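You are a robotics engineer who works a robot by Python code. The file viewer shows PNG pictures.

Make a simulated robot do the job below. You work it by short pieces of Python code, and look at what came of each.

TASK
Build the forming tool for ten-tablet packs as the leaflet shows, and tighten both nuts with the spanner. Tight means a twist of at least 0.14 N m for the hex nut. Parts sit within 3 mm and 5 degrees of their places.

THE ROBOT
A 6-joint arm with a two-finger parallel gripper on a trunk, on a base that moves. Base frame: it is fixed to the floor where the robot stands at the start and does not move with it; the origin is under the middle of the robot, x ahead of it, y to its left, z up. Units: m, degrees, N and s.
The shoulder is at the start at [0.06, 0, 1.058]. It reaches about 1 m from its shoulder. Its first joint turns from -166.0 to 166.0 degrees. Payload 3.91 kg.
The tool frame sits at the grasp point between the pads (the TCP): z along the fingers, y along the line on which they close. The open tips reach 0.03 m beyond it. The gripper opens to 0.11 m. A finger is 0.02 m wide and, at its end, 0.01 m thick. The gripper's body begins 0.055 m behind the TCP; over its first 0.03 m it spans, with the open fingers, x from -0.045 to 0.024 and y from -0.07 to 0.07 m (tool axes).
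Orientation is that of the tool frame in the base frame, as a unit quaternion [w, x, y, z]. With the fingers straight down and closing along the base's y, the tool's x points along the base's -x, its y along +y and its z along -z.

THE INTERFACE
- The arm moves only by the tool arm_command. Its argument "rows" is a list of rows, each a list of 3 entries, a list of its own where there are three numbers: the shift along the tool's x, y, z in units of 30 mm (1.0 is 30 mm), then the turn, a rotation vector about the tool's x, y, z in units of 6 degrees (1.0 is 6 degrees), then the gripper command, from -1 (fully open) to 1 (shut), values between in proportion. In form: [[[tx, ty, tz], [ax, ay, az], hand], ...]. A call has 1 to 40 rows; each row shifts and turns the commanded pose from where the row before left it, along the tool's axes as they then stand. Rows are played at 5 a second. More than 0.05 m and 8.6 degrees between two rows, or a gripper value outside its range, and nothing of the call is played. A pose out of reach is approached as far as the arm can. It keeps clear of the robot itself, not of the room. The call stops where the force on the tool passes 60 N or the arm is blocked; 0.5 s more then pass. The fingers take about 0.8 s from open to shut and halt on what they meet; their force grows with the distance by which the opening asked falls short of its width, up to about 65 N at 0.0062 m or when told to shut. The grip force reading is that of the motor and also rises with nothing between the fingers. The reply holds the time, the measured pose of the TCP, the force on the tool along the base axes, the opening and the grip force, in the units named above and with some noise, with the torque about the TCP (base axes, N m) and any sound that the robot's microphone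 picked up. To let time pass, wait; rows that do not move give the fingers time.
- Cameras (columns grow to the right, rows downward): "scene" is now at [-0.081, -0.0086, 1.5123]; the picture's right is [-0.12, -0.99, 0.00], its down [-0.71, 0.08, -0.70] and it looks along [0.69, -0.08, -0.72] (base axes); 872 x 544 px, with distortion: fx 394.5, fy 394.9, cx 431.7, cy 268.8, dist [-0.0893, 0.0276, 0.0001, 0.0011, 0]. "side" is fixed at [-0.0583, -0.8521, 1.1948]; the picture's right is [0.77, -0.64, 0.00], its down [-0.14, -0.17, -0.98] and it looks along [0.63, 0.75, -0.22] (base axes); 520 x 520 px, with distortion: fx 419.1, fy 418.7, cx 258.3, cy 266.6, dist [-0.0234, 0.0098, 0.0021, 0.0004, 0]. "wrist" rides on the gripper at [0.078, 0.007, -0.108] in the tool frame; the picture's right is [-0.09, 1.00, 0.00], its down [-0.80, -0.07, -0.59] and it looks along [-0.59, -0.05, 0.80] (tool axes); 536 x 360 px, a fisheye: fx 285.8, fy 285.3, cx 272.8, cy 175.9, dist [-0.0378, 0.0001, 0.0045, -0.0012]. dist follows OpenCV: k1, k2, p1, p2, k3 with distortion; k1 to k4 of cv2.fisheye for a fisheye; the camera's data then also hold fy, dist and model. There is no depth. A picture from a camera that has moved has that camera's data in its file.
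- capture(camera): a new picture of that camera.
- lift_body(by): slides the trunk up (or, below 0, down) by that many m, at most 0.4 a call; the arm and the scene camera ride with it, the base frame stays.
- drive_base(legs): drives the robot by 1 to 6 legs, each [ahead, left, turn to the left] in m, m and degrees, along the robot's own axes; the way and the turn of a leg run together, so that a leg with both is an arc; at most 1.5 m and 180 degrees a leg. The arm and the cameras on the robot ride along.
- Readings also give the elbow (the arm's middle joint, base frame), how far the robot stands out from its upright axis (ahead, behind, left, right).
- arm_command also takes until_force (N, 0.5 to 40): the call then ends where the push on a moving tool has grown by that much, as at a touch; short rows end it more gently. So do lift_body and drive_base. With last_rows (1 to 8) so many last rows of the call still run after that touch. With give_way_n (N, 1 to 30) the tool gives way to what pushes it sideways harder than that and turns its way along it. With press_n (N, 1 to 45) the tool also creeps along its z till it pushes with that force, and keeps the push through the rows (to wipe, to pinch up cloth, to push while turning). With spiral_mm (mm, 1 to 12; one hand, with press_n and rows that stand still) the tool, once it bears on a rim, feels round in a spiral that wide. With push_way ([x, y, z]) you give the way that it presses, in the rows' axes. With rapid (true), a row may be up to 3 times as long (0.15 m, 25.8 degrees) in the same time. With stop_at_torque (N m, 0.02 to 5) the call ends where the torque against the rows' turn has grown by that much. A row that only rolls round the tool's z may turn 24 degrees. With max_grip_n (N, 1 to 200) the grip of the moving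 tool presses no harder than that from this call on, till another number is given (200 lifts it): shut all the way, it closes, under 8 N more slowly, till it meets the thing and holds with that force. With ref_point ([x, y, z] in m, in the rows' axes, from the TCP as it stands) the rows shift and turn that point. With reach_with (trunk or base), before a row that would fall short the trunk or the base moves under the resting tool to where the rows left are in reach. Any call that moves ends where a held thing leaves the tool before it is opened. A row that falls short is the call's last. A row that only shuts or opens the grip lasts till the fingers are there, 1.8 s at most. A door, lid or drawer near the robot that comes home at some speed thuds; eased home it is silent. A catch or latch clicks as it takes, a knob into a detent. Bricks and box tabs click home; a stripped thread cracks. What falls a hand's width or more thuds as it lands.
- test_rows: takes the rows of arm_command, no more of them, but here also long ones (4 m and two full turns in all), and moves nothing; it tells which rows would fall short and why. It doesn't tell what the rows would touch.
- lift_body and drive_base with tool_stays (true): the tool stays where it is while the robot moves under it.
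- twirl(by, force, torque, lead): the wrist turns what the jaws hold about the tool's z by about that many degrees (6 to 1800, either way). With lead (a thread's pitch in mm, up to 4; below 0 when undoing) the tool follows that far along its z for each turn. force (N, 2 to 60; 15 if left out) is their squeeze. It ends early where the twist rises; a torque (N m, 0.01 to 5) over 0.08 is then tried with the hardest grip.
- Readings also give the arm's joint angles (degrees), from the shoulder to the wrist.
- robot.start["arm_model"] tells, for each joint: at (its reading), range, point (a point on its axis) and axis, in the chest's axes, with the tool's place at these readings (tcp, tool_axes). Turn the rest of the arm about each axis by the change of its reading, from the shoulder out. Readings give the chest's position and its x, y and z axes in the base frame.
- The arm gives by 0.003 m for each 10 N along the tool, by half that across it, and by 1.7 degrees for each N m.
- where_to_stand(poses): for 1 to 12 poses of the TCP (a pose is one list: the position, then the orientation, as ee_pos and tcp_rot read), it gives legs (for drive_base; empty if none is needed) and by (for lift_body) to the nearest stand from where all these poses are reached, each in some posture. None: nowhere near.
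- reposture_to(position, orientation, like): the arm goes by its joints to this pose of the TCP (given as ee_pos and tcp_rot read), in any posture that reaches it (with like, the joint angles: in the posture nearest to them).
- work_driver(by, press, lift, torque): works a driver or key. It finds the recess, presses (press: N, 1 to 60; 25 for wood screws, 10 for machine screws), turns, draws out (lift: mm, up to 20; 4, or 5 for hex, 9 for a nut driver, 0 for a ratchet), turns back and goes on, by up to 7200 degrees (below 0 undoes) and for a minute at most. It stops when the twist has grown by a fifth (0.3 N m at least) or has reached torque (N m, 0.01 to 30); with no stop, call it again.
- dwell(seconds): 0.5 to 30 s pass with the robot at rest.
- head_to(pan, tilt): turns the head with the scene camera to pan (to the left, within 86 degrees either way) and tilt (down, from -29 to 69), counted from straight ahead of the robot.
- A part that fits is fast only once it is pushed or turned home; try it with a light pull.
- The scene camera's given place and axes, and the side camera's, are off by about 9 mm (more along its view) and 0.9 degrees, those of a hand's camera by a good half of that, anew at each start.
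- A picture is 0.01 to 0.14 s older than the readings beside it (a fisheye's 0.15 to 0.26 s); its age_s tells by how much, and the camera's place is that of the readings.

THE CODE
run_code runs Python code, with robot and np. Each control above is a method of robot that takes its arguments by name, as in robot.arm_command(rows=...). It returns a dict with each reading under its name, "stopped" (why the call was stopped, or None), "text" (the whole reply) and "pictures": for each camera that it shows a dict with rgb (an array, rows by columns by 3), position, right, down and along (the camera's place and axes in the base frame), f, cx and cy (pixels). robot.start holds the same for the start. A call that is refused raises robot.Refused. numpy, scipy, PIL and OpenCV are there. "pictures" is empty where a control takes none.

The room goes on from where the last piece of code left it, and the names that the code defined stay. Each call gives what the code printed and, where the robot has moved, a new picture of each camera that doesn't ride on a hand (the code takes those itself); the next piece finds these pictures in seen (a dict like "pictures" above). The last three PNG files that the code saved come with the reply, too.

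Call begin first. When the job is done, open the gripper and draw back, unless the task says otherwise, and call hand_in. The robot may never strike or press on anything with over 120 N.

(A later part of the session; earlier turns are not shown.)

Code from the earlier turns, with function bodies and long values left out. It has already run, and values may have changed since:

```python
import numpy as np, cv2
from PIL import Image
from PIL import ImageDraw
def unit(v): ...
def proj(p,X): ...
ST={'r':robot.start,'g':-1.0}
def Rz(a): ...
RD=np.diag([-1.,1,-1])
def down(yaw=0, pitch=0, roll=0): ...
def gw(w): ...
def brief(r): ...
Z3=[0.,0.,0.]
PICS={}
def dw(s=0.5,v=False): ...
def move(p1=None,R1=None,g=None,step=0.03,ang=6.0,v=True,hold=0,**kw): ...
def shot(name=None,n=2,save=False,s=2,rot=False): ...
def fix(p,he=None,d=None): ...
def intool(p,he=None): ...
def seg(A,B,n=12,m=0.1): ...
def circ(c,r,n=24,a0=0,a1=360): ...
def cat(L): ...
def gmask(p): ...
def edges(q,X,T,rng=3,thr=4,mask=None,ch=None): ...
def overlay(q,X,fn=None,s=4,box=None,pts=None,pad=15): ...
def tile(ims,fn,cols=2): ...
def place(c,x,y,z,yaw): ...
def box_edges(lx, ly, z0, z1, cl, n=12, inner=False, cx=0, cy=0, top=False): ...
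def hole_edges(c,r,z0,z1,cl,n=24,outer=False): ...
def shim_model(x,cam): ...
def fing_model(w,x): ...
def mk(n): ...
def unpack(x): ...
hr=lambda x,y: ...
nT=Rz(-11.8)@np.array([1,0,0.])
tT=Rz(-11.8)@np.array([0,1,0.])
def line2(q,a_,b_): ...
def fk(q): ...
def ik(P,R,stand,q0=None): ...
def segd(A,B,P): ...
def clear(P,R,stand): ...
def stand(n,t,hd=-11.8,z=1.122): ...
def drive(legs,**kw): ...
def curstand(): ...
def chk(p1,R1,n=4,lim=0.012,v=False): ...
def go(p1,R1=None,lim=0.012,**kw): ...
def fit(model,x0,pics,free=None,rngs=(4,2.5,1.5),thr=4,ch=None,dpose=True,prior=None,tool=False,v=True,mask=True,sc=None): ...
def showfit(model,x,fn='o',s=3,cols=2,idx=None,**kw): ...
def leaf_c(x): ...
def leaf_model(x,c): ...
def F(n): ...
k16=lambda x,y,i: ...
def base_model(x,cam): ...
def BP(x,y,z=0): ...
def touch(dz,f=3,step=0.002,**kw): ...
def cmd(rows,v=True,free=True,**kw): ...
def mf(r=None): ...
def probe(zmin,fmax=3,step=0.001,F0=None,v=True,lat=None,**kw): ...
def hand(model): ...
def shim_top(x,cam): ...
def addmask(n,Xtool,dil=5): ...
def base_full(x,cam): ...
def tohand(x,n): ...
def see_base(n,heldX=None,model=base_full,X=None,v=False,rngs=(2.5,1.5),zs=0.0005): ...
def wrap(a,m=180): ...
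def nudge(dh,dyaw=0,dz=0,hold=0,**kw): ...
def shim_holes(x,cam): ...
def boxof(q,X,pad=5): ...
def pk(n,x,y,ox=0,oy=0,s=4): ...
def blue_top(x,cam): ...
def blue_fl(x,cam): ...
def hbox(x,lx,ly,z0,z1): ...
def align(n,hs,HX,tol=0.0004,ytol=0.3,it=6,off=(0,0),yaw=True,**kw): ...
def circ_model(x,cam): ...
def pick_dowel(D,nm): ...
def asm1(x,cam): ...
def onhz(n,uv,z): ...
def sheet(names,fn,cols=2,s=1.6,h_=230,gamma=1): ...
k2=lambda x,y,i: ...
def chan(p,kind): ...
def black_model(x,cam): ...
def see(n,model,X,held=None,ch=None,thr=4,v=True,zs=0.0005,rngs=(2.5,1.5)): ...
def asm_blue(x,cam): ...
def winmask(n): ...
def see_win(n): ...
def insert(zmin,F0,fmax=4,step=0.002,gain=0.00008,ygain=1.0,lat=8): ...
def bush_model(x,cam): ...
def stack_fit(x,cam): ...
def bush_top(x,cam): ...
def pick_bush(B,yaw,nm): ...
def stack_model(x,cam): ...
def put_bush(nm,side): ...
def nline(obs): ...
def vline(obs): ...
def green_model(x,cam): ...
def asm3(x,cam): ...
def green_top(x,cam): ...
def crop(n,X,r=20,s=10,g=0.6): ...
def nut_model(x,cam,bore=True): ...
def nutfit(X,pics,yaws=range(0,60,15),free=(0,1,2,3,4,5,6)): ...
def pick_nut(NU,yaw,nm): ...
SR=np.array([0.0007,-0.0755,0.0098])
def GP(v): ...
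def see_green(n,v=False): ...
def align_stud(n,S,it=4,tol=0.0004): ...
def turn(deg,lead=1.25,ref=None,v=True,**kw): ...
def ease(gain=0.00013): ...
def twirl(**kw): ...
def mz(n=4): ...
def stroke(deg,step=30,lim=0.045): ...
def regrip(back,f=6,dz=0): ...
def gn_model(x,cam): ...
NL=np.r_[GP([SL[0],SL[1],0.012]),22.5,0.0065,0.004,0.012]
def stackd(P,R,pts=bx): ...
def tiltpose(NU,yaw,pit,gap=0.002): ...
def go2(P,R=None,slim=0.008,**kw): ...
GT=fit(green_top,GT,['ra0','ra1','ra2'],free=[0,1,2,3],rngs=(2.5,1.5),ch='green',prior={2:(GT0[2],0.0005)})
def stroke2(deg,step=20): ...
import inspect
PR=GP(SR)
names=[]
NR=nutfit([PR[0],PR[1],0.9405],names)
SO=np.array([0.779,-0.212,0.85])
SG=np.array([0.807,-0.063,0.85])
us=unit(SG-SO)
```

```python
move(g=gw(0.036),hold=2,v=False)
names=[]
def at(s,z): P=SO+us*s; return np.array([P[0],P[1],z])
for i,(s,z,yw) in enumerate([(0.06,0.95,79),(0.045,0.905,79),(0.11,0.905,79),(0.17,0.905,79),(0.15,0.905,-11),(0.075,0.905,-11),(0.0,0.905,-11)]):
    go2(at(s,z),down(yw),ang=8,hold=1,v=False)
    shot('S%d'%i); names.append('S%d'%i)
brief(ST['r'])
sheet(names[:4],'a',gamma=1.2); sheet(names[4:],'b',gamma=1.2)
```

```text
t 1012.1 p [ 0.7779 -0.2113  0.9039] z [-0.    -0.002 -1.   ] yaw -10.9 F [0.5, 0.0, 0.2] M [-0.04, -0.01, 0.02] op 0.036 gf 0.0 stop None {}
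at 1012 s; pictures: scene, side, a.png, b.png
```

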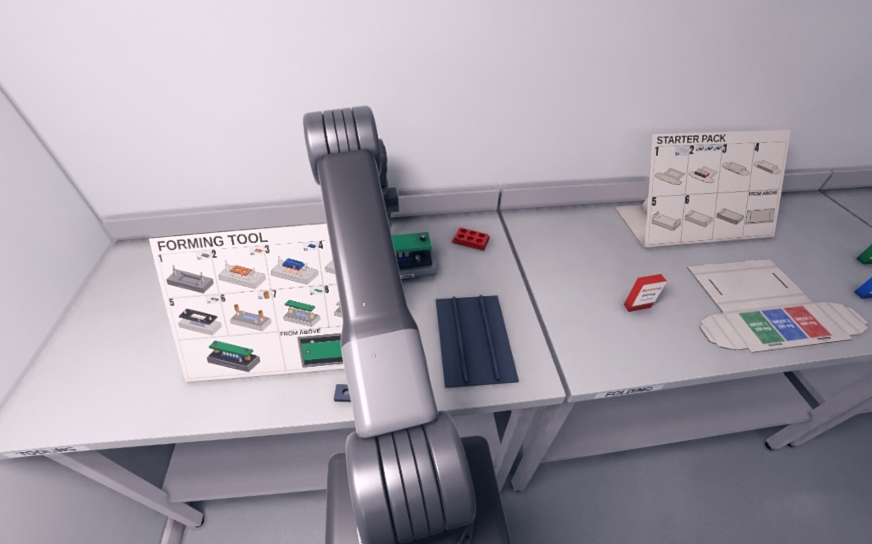

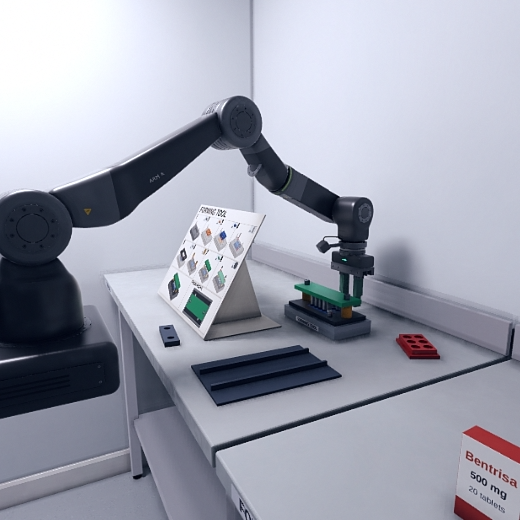

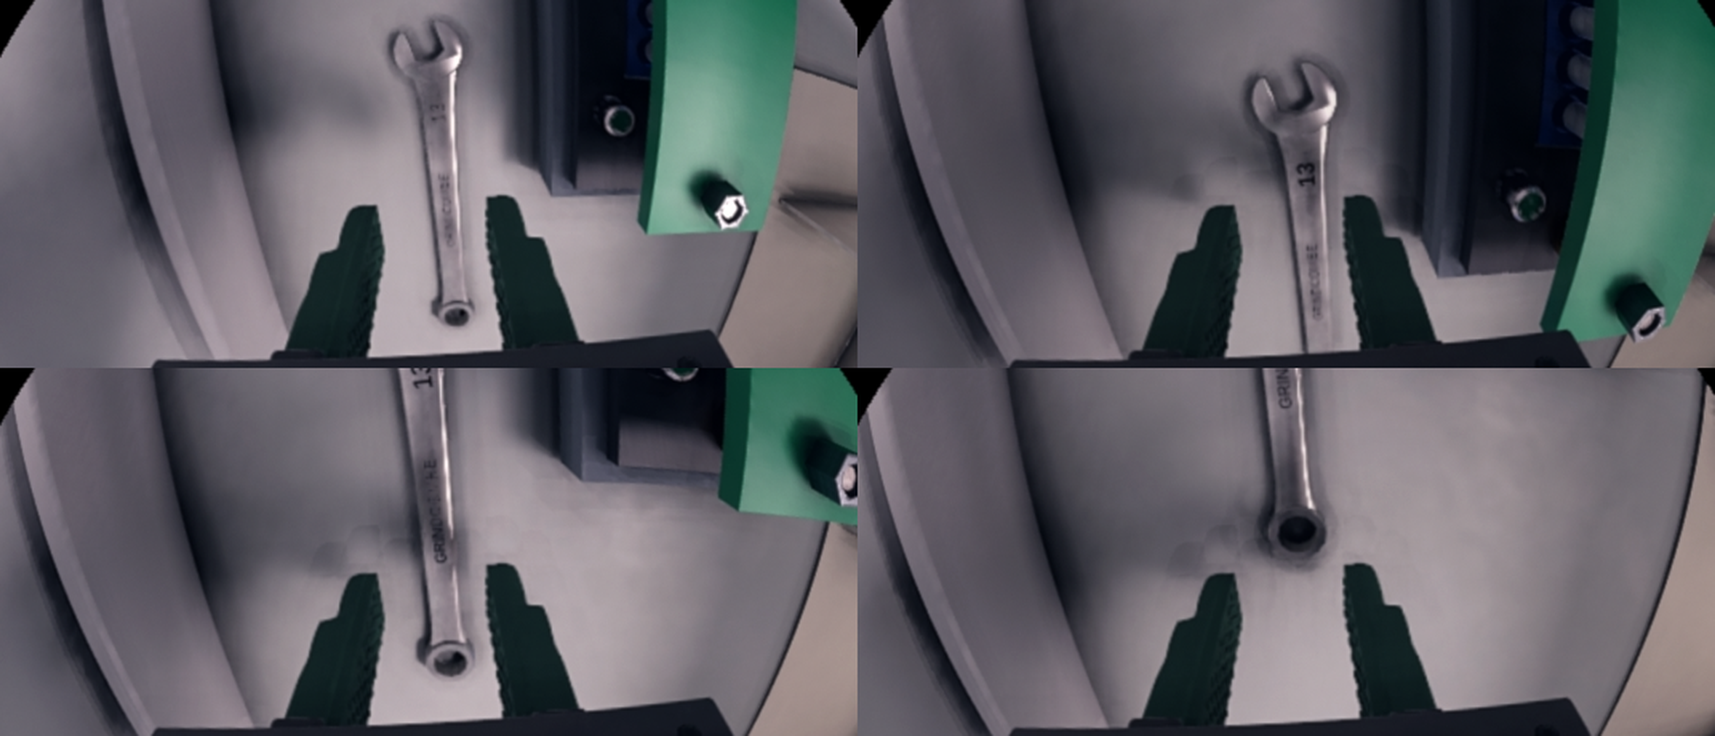

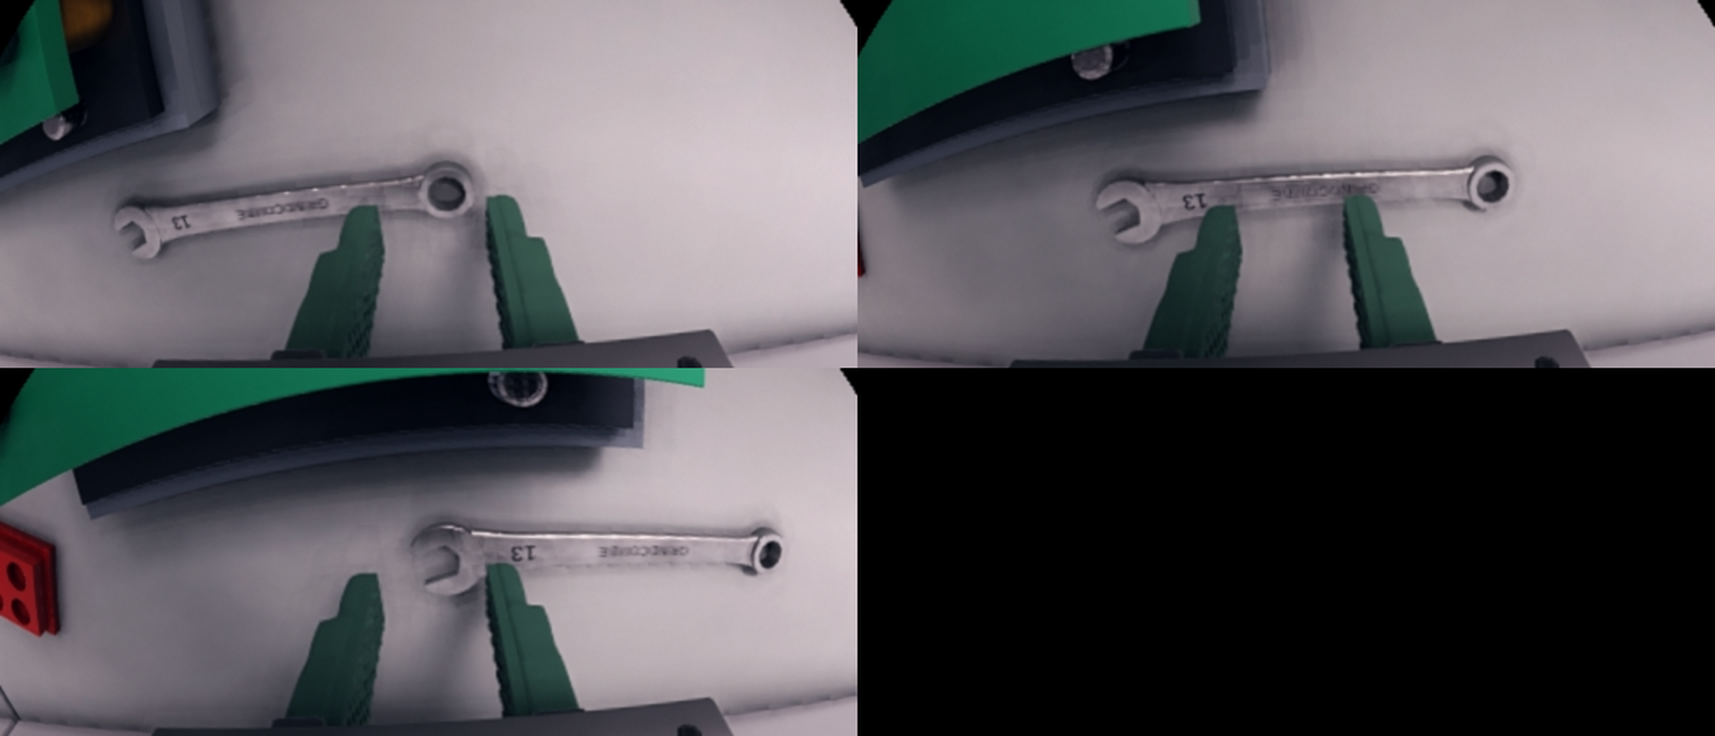

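```python
def rect(q,c,yaw,z,hx,hy,res=0.0001,g=0.8,grid=0.005,tool=False,stretch=True):
    xs=np.arange(-hx,hx,res); ys=np.arange(hy,-hy,-res); XX,YY=np.meshgrid(xs,ys)
    P=np.c_[XX.ravel(),YY.ravel(),0*XX.ravel()]@Rz(yaw).T+[c[0],c[1],z]
    if tool: P=P@RD
    uv=proj(q,P).astype(np.float32).reshape(len(ys),len(xs),2)
    im=cv2.remap(q['rgb'],uv[...,0],uv[...,1],cv2.INTER_CUBIC).astype(float)
    if stretch:
        lo,hi=np.percentile(im,[0.5,99.5]); im=np.clip((im-lo)/(hi-lo),0,1)
    else: im=im/255
    im=Image.fromarray((255*im**g).astype(np.uint8)); d=ImageDraw.Draw(im)
    if grid:
        for x in np.arange(-np.floor(hx/grid)*grid,hx,grid):
            for y in np.arange(-np.floor(hy/grid)*grid,hy,grid):
                u=(x+hx)/res;v=(hy-y)/res; col=(255,0,0) if abs(x)+abs(y)<1e-6 else (0,255,255)
                d.line([u-2,v,u+2,v],fill=col); d.line([u,v-2,u,v+2],fill=col)
    return im
ys_=np.degrees(np.arctan2(us[1],us[0])); print(ys_)
tile([rect(F(n),SO,ys_,0.854,0.025,0.025) for n in ['S0','S1','S5','S6','S4','j0']],'a',3)
tile([rect(F(n),SG,ys_,0.856,0.025,0.025) for n in ['S0','S2','S3','S4','S5','S6']],'b',3)
```

```text
79.35712925529641
at 1012 s; pictures: a.png, b.png
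```

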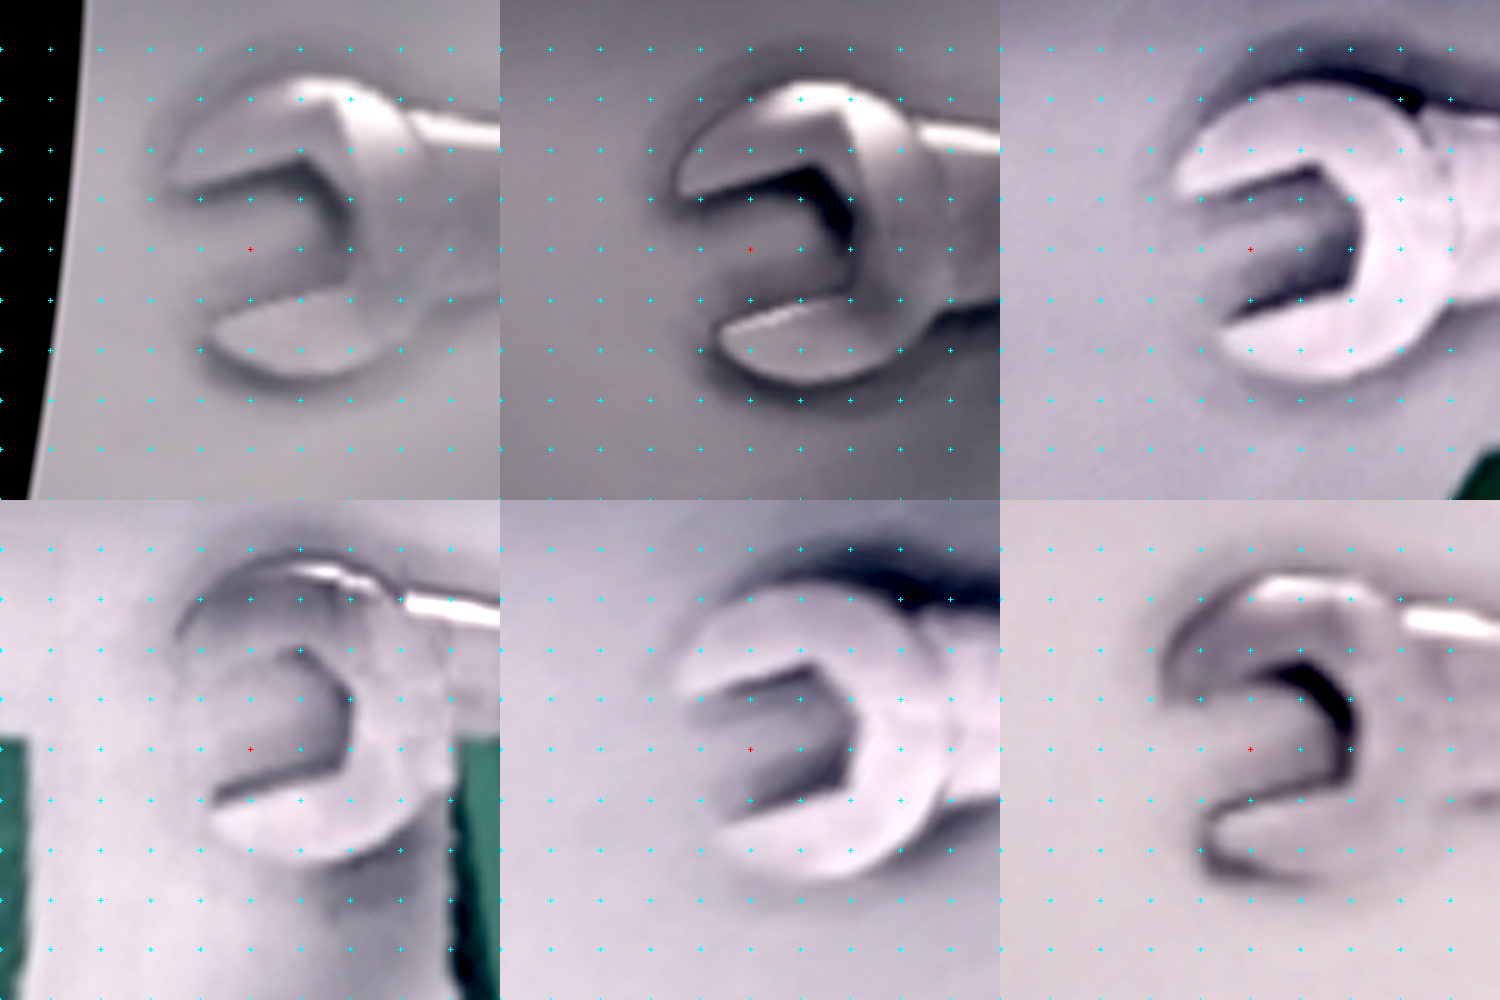

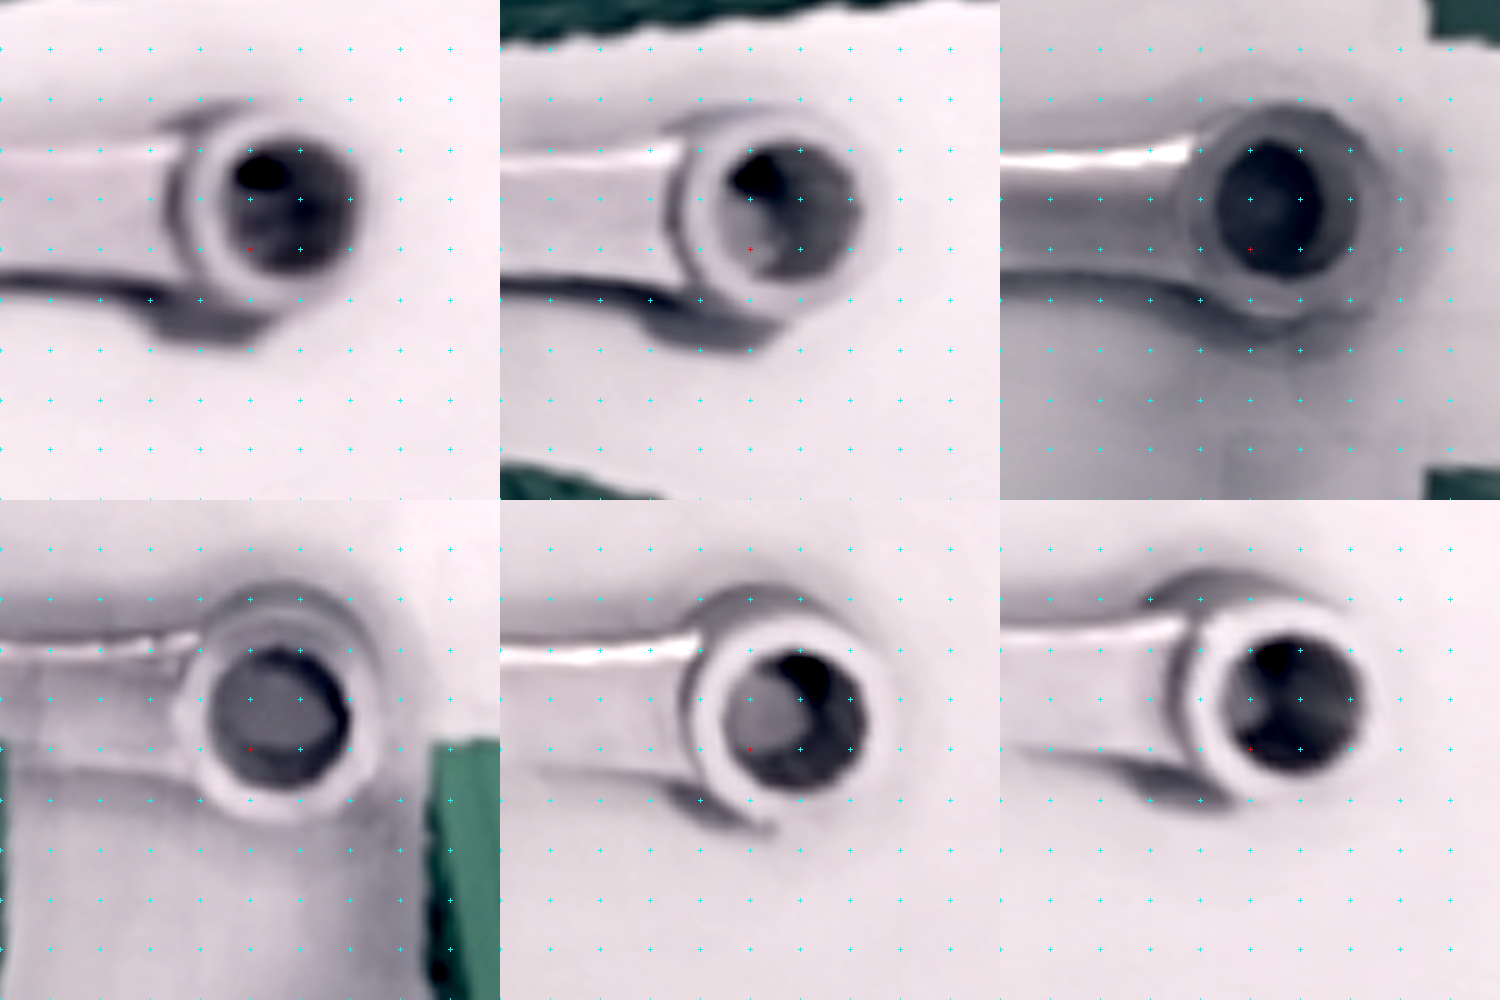

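```python
cM=SO+us*0.075
tile([rect(F(n),cM,ys_,0.854,0.1,0.02,res=0.000125) for n in ['S0','S1','S2','S4','S5']],'a',1)
```

```text
at 1012 s; pictures: a.png
```

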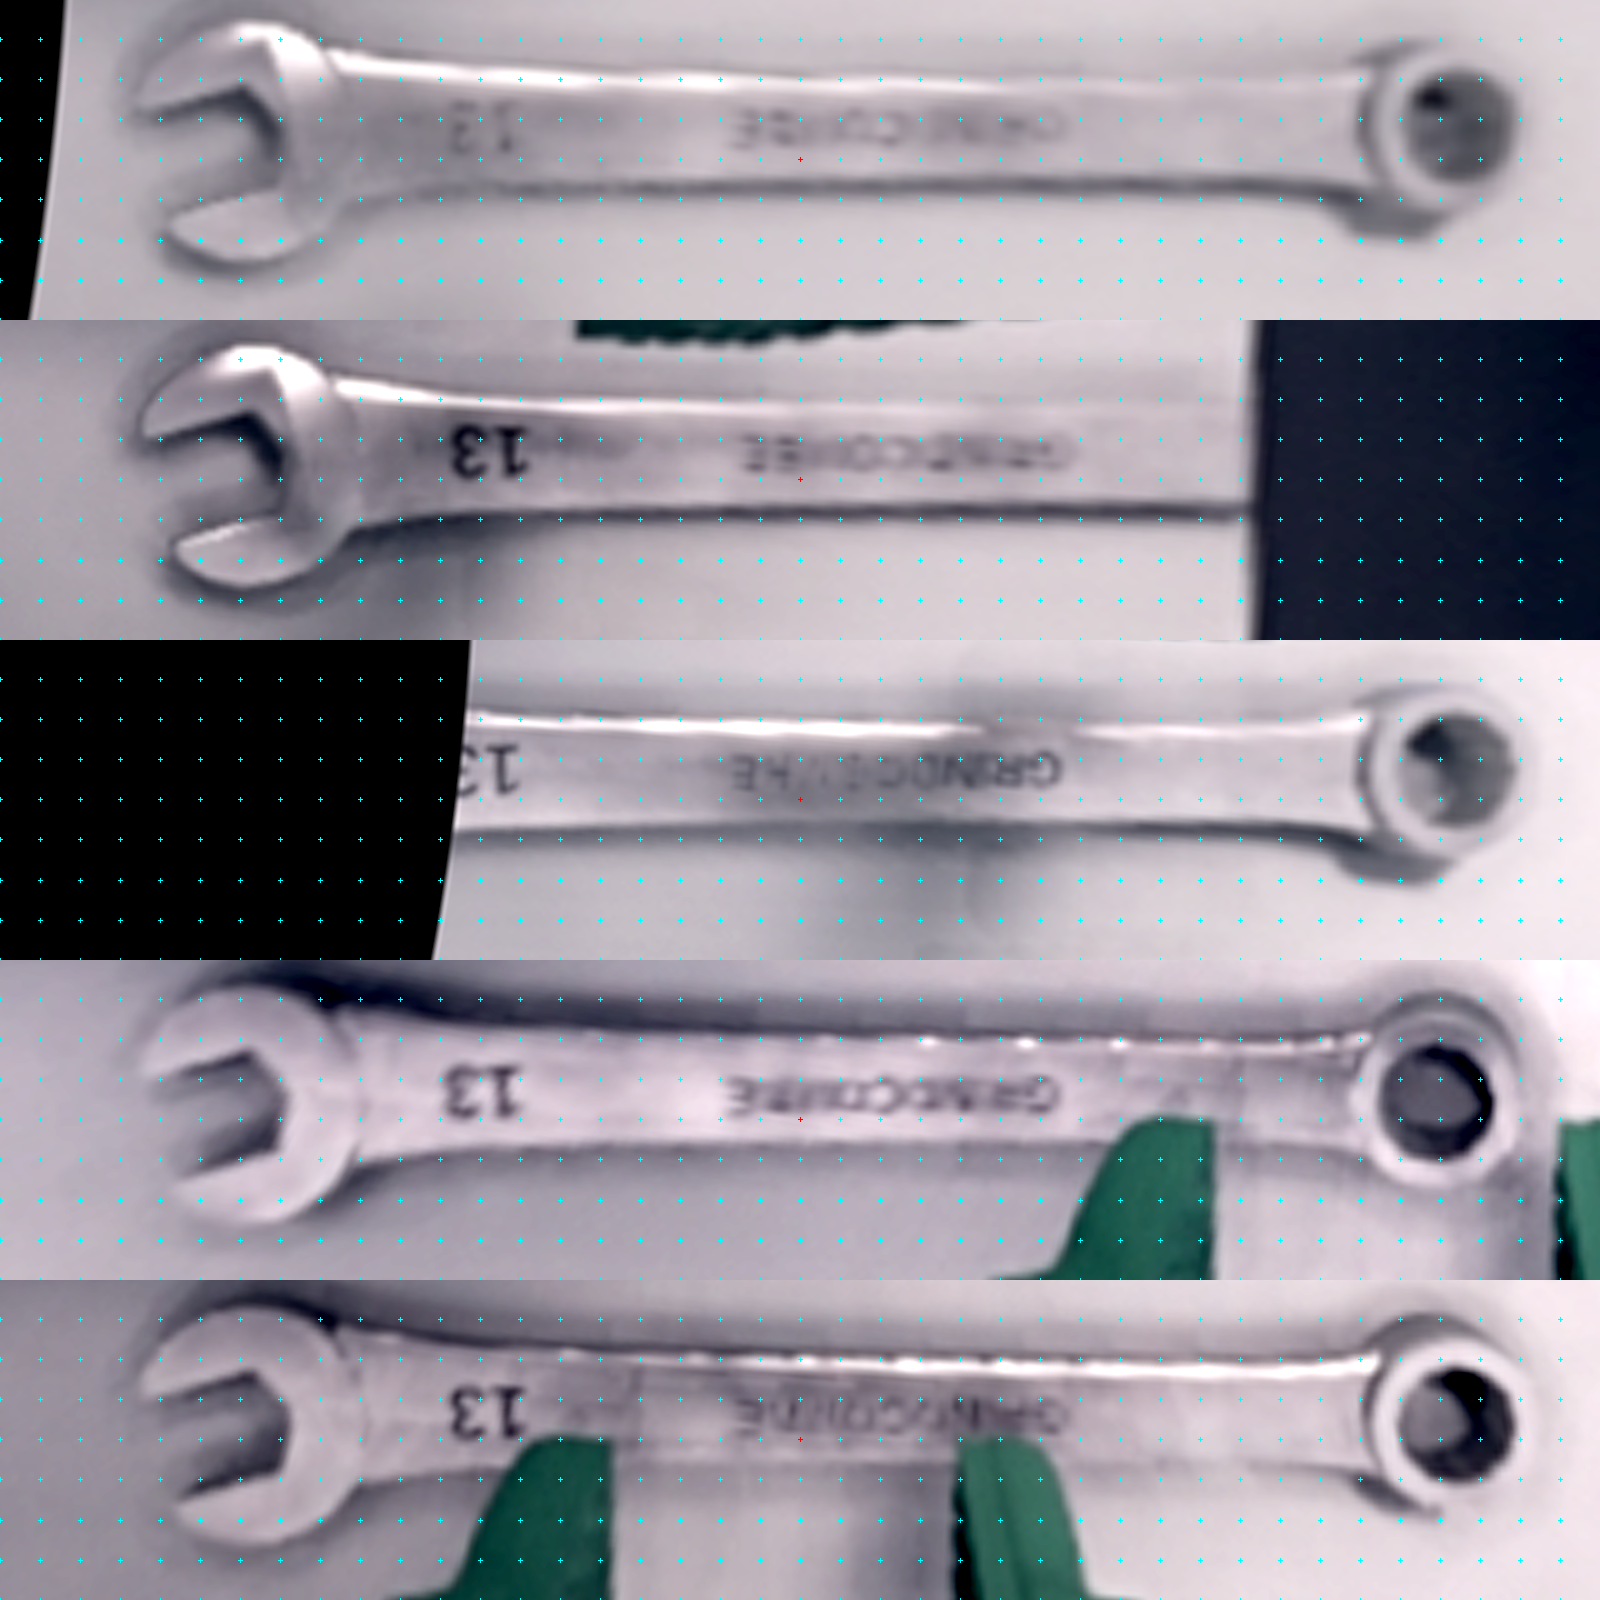

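```python
vs=np.array([-us[1],us[0],0]); SPG=SO+us*0.056+vs*0.0036; YG=79.2
go2([SPG[0],SPG[1],0.905],down(YG),ang=8,hold=1)
move(g=gw(0.028),hold=2,v=False)
go2([SPG[0],SPG[1],0.885],step=0.01,hold=2)
shot('S7')
dw(1); F0=mf()
o=probe(0.8785,fmax=2,step=0.001,F0=F0)
shot('S8')
tile([rect(F(n),SPG-us*0.02,YG,0.854,0.06,0.025,res=0.0001) for n in ['S7','S8']],'a',1)
```

```text
t 1014.9 p [ 0.7871 -0.1552  0.9044] z [-0.002  0.006 -1.   ] yaw 79.6 F [-0.6, -0.7, -0.6] M [0.02, 0.01, -0.02] op 0.036 gf 0.0 stop None {}
t 1016.8 p [ 0.785  -0.1556  0.8853] z [-0.002  0.006 -1.   ] yaw 79.5 F [-0.7, -0.4, 0.4] M [0.02, 0.01, -0.01] op 0.0277 gf 0.0 stop None {}
cz 0.8840 [0.7864, -0.1555, 0.8839] [-0.1 -0.   0.2] [0.03, -0.02, 0.01] 0.0277  
cz 0.8830 [0.7869, -0.156, 0.883] [-0.1  0.2  0.3] [0.01, -0.01, -0.01] 0.0277  
cz 0.8820 [0.7863, -0.1552, 0.883] [-0.2  0.1 -0.1] [0.02, -0.02, -0.01] 0.0277  
cz 0.8810 [0.7866, -0.1565, 0.882] [0.1 0.  0.1] [0.02, -0.02, 0.0] 0.0277  
cz 0.8800 [0.7871, -0.156, 0.8797] [-0.2 -0.3  1.8] [-0.02, -0.04, 0.01] 0.0277  
cz 0.8790 [0.7871, -0.156, 0.8797] [-0.6  1.   4.4] [-0.04, -0.07, 0.0] 0.0277
at 1024 s; pictures: scene, side, a.png
```

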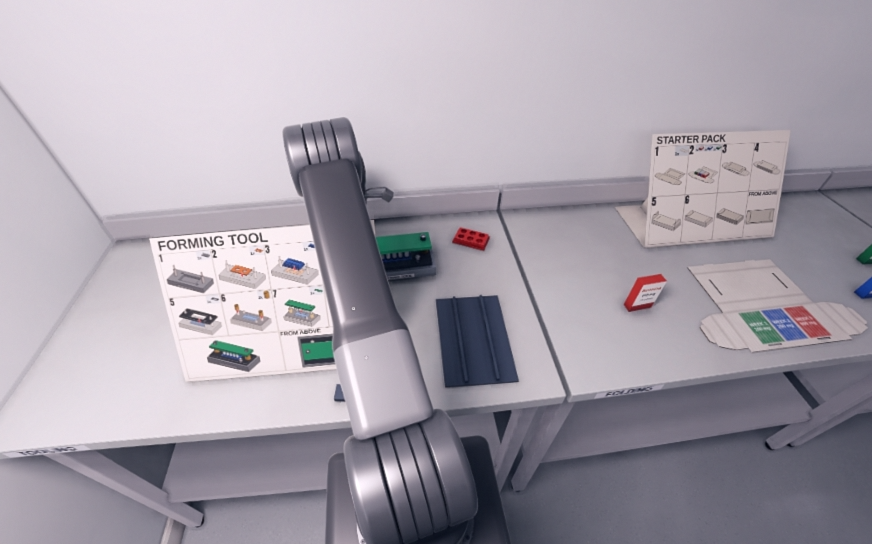

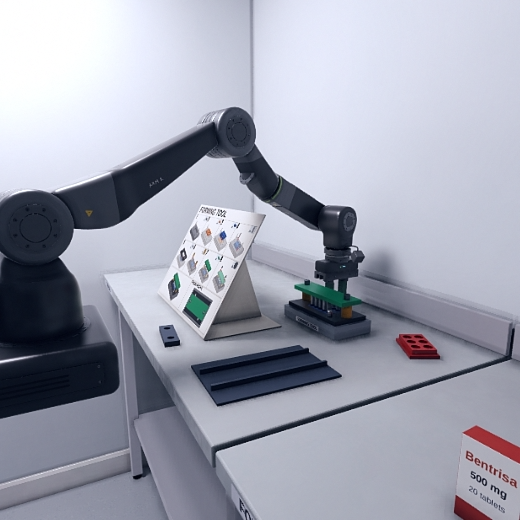

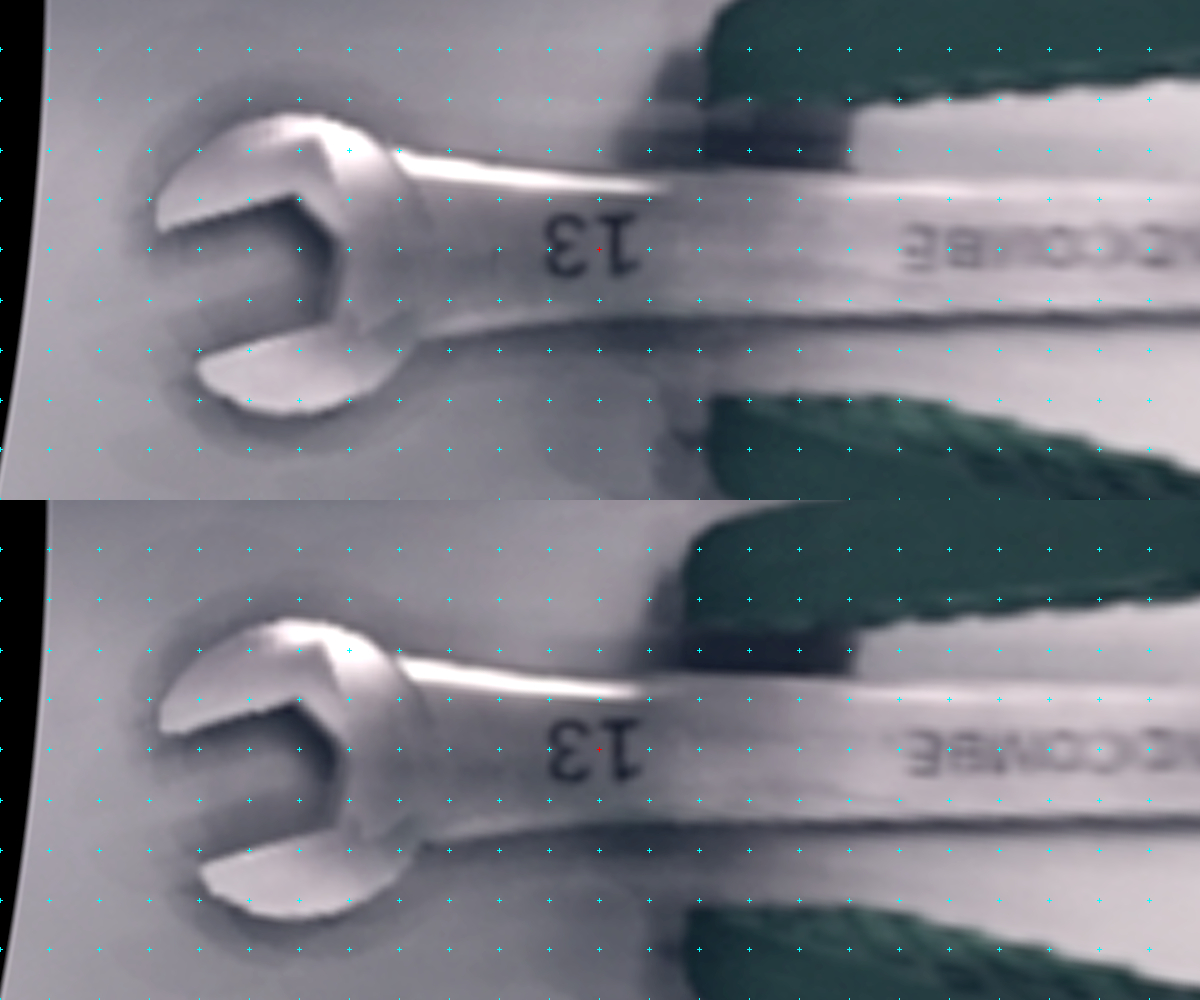

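```python
move(ST['cp']*[1,1,0]+[0,0,0.8813],hold=2,free=False)
move(ST['cp']+vs*0.0013,hold=2,free=False)
shot('S9')
cmd([[Z3,Z3,1.0]]*8,max_grip_n=15)
dw(0.5); print(mf()-F0)
cmd([[Z3,Z3,1.0]]*5,max_grip_n=200)
dw(1,True); print(mf()-F0)
shot('S10'); GRIP_POSE=(ST['cp'].copy(),ST['cR'].copy())
tile([rect(intool(PICS[n]),[-0.02,0],0,0.854-0.881,0.06,0.025,res=0.0001,tool=True) for n in ['S9','S10']],'a',1)
```

```text
t 1024.9 p [ 0.7877 -0.1561  0.8807] z [-0.005  0.006 -1.   ] yaw 79.5 F [-0.3, -0.1, -0.3] M [0.02, 0.03, -0.02] op 0.0277 gf 0.1 stop None {}
t 1025.6 p [ 0.7856 -0.1564  0.8817] z [-0.005  0.006 -1.   ] yaw 79.5 F [0.0, 0.4, 0.3] M [0.01, 0.03, 0.01] op 0.0277 gf 0.0 stop None {}
t 1029.1 p [ 0.7858 -0.1563  0.8816] z [-0.003  0.    -1.   ] yaw 79.4 F [0.3, 0.3, 0.1] M [0.0, 0.02, -0.02] op 0.0139 gf 17.3 stop None {}
[ 0.2  -0.34  0.4 ]
t 1030.7 p [ 0.7861 -0.1551  0.8801] z [-0.004  0.002 -1.   ] yaw 79.4 F [0.1, 0.2, -0.3] M [-0.04, -0.04, -0.02] op 0.0133 gf 63.4 stop None {}
t 1031.7 p [ 0.7861 -0.1551  0.8801] z [-0.004  0.002 -1.   ] yaw 79.4 F [-0.1, -0.2, -0.4] M [-0.03, -0.03, 0.02] op 0.0133 gf 63.7 stop None {}
[ 0.01  0.08 -0.11]
at 1032 s; pictures: scene, side, a.png
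```

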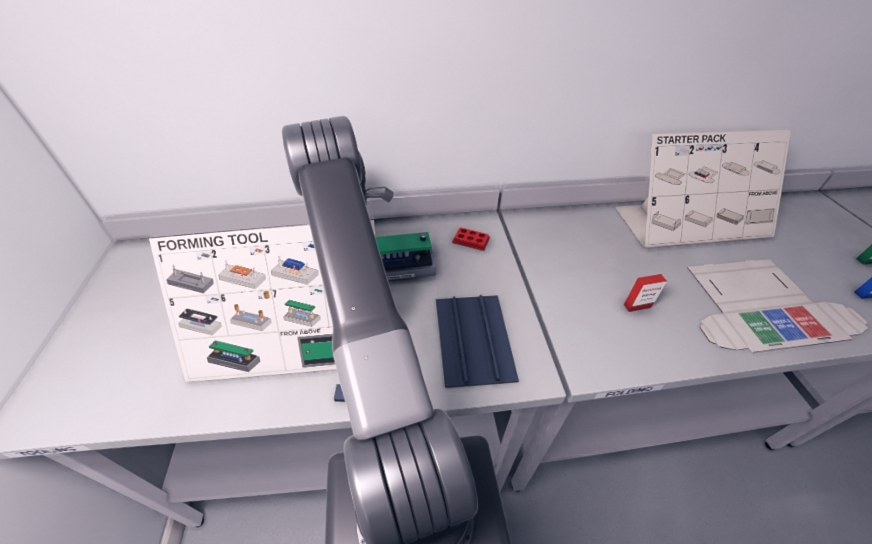

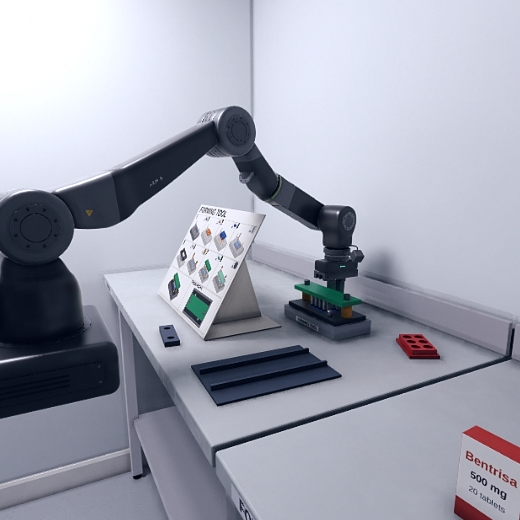

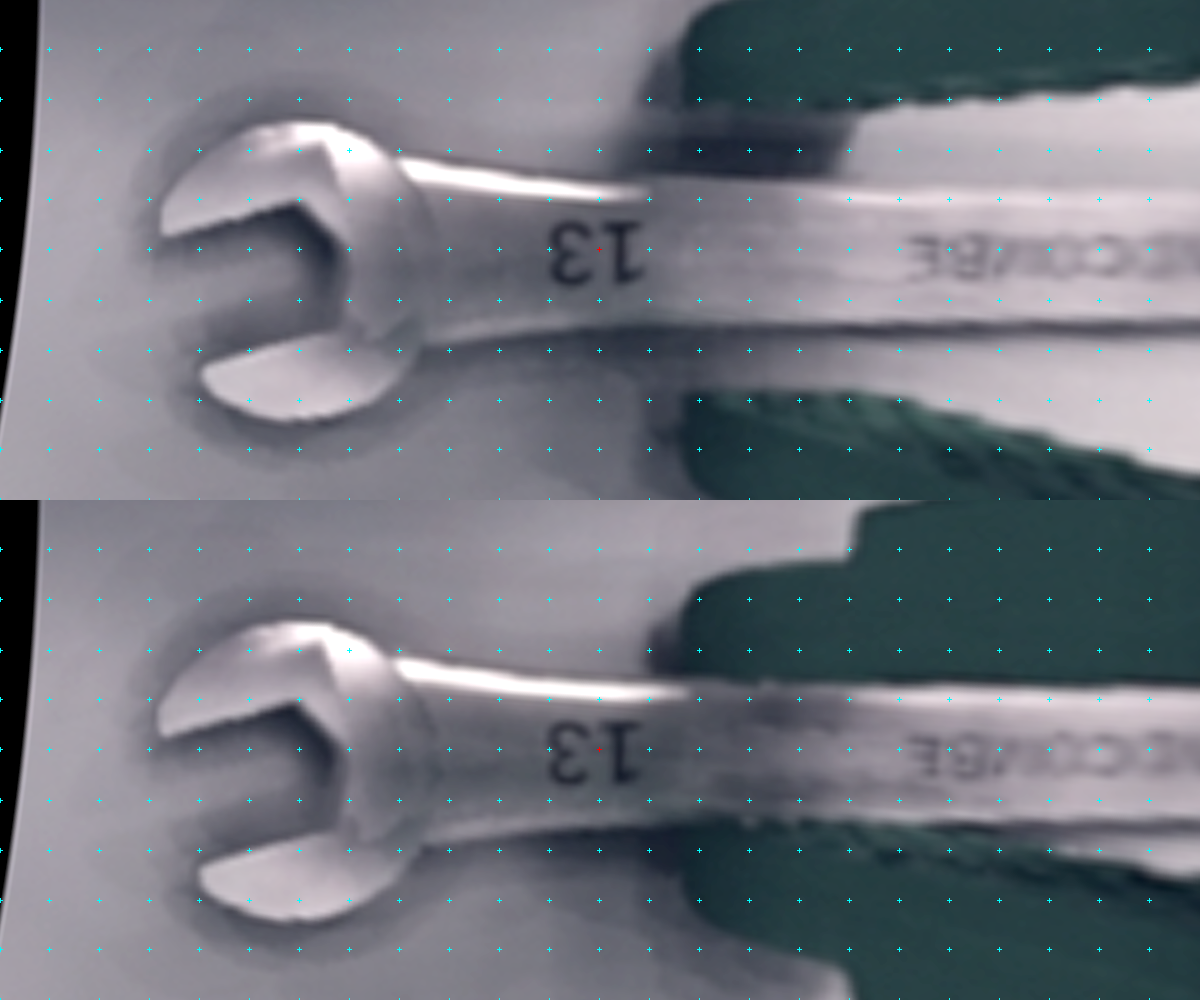

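```python
move(ST['cp']+[0,0,0.008],step=0.002,hold=2)
dw(1); print(mf()-F0); shot('S11')
go2(ST['cp']*[1,1,0]+[0,0,1.0],step=0.012,hold=2)
shot('S12')
tile([rect(intool(PICS[n]),[-0.02,0],0,0.854-0.881,0.06,0.025,res=0.0001,tool=True) for n in ['S10','S11','S12']],'a',1)
for nm,N_,yws in(('R',NR,(8,-20,-52,-80,-112)),('L',NL,(37.5,10,-22.5,-50,-82))):
    for yw in yws:
        P=np.array([N_[0],N_[1],0.964])+Rz(yw)@[0.052,0.002,0]
        print(nm,yw,clear(P,down(yw),curstand()))
```

```text
t 1033.7 p [ 0.7842 -0.1551  0.8894] z [-0.004  0.002 -1.   ] yaw 79.4 F [0.1, -0.3, -0.7] M [-0.02, 0.02, 0.03] op 0.0133 gf 63.3 stop None {}
[-0.09 -0.24 -0.33]
t 1037.7 p [ 0.7869 -0.1558  0.9994] z [-0.004  0.002 -1.   ] yaw 79.4 F [0.1, 0.3, -1.3] M [-0.05, 0.0, -0.01] op 0.0133 gf 62.5 stop None {}
R 8 {'q': array([ -0.,  61.,   0.,  56.,   0.,  63., -20.]), 'err': np.float64(0.0), 'fore': np.float64(0.088), 'wrist': np.float64(0.16), 'cam': np.float64(0.132), 'body': np.float64(0.156)}
R -20 {'q': array([ 2., 61.,  0., 54.,  0., 64.,  6.]), 'err': np.float64(0.0), 'fore': np.float64(0.094), 'wrist': np.float64(0.175), 'cam': np.float64(0.122), 'body': np.float64(0.191)}
R -52 {'q': array([ 4., 61.,  0., 56., -0., 63., 36.]), 'err': np.float64(0.0), 'fore': np.float64(0.101), 'wrist': np.float64(0.181), 'cam': np.float64(0.122), 'body': np.float64(0.211)}
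R -80 {'q': array([ 6., 59.,  0., 60., -0., 61., 62.]), 'err': np.float64(0.0), 'fore': np.float64(0.105), 'wrist': np.float64(0.176), 'cam': np.float64(0.133), 'body': np.float64(0.19)}
R -112 {'q': array([ 7., 56.,  0., 66., -0., 57., 94.]), 'err': np.float64(0.0), 'fore': np.float64(0.102), 'wrist': np.float64(0.159), 'cam': np.float64(0.152), 'body': np.float64(0.149)}
L 37.5 {'q': array([-16.,  59.,   0.,  59.,   0.,  62., -34.]), 'err': np.float64(0.0), 'fore': np.float64(0.074), 'wrist': np.float64(0.121), 'cam': np.float64(0.089), 'body': np.float64(0.111)}
L 10 {'q': array([-14.,  61.,   0.,  56.,   0.,  63.,  -8.]), 'err': np.float64(0.0), 'fore': np.float64(0.079), 'wrist': np.float64(0.136), 'cam': np.float64(0.083), 'body': np.float64(0.148)}
L -22.5 {'q': array([-11.,  61.,   0.,  56.,   0.,  63.,  22.]), 'err': np.float64(0.0), 'fore': np.float64(0.082), 'wrist': np.float64(0.141), 'cam': np.float64(0.085), 'body': np.float64(0.165)}
L -50 {'q': array([-9., 60.,  0., 59., -0., 62., 47.]), 'err': np.float64(0.0), 'fore': np.float64(0.081), 'wrist': np.float64(0.131), 'cam': np.float64(0.096), 'body': np.float64(0.134)}
L -82 {'q': array([-8., 57.,  0., 64., -0., 59., 78.]), 'err': np.float64(0.0), 'fore': np.float64(0.076), 'wrist': np.float64(0.109), 'cam': np.float64(0.114), 'body': np.float64(0.094)}
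at 1038 s; pictures: scene, side, a.png
```

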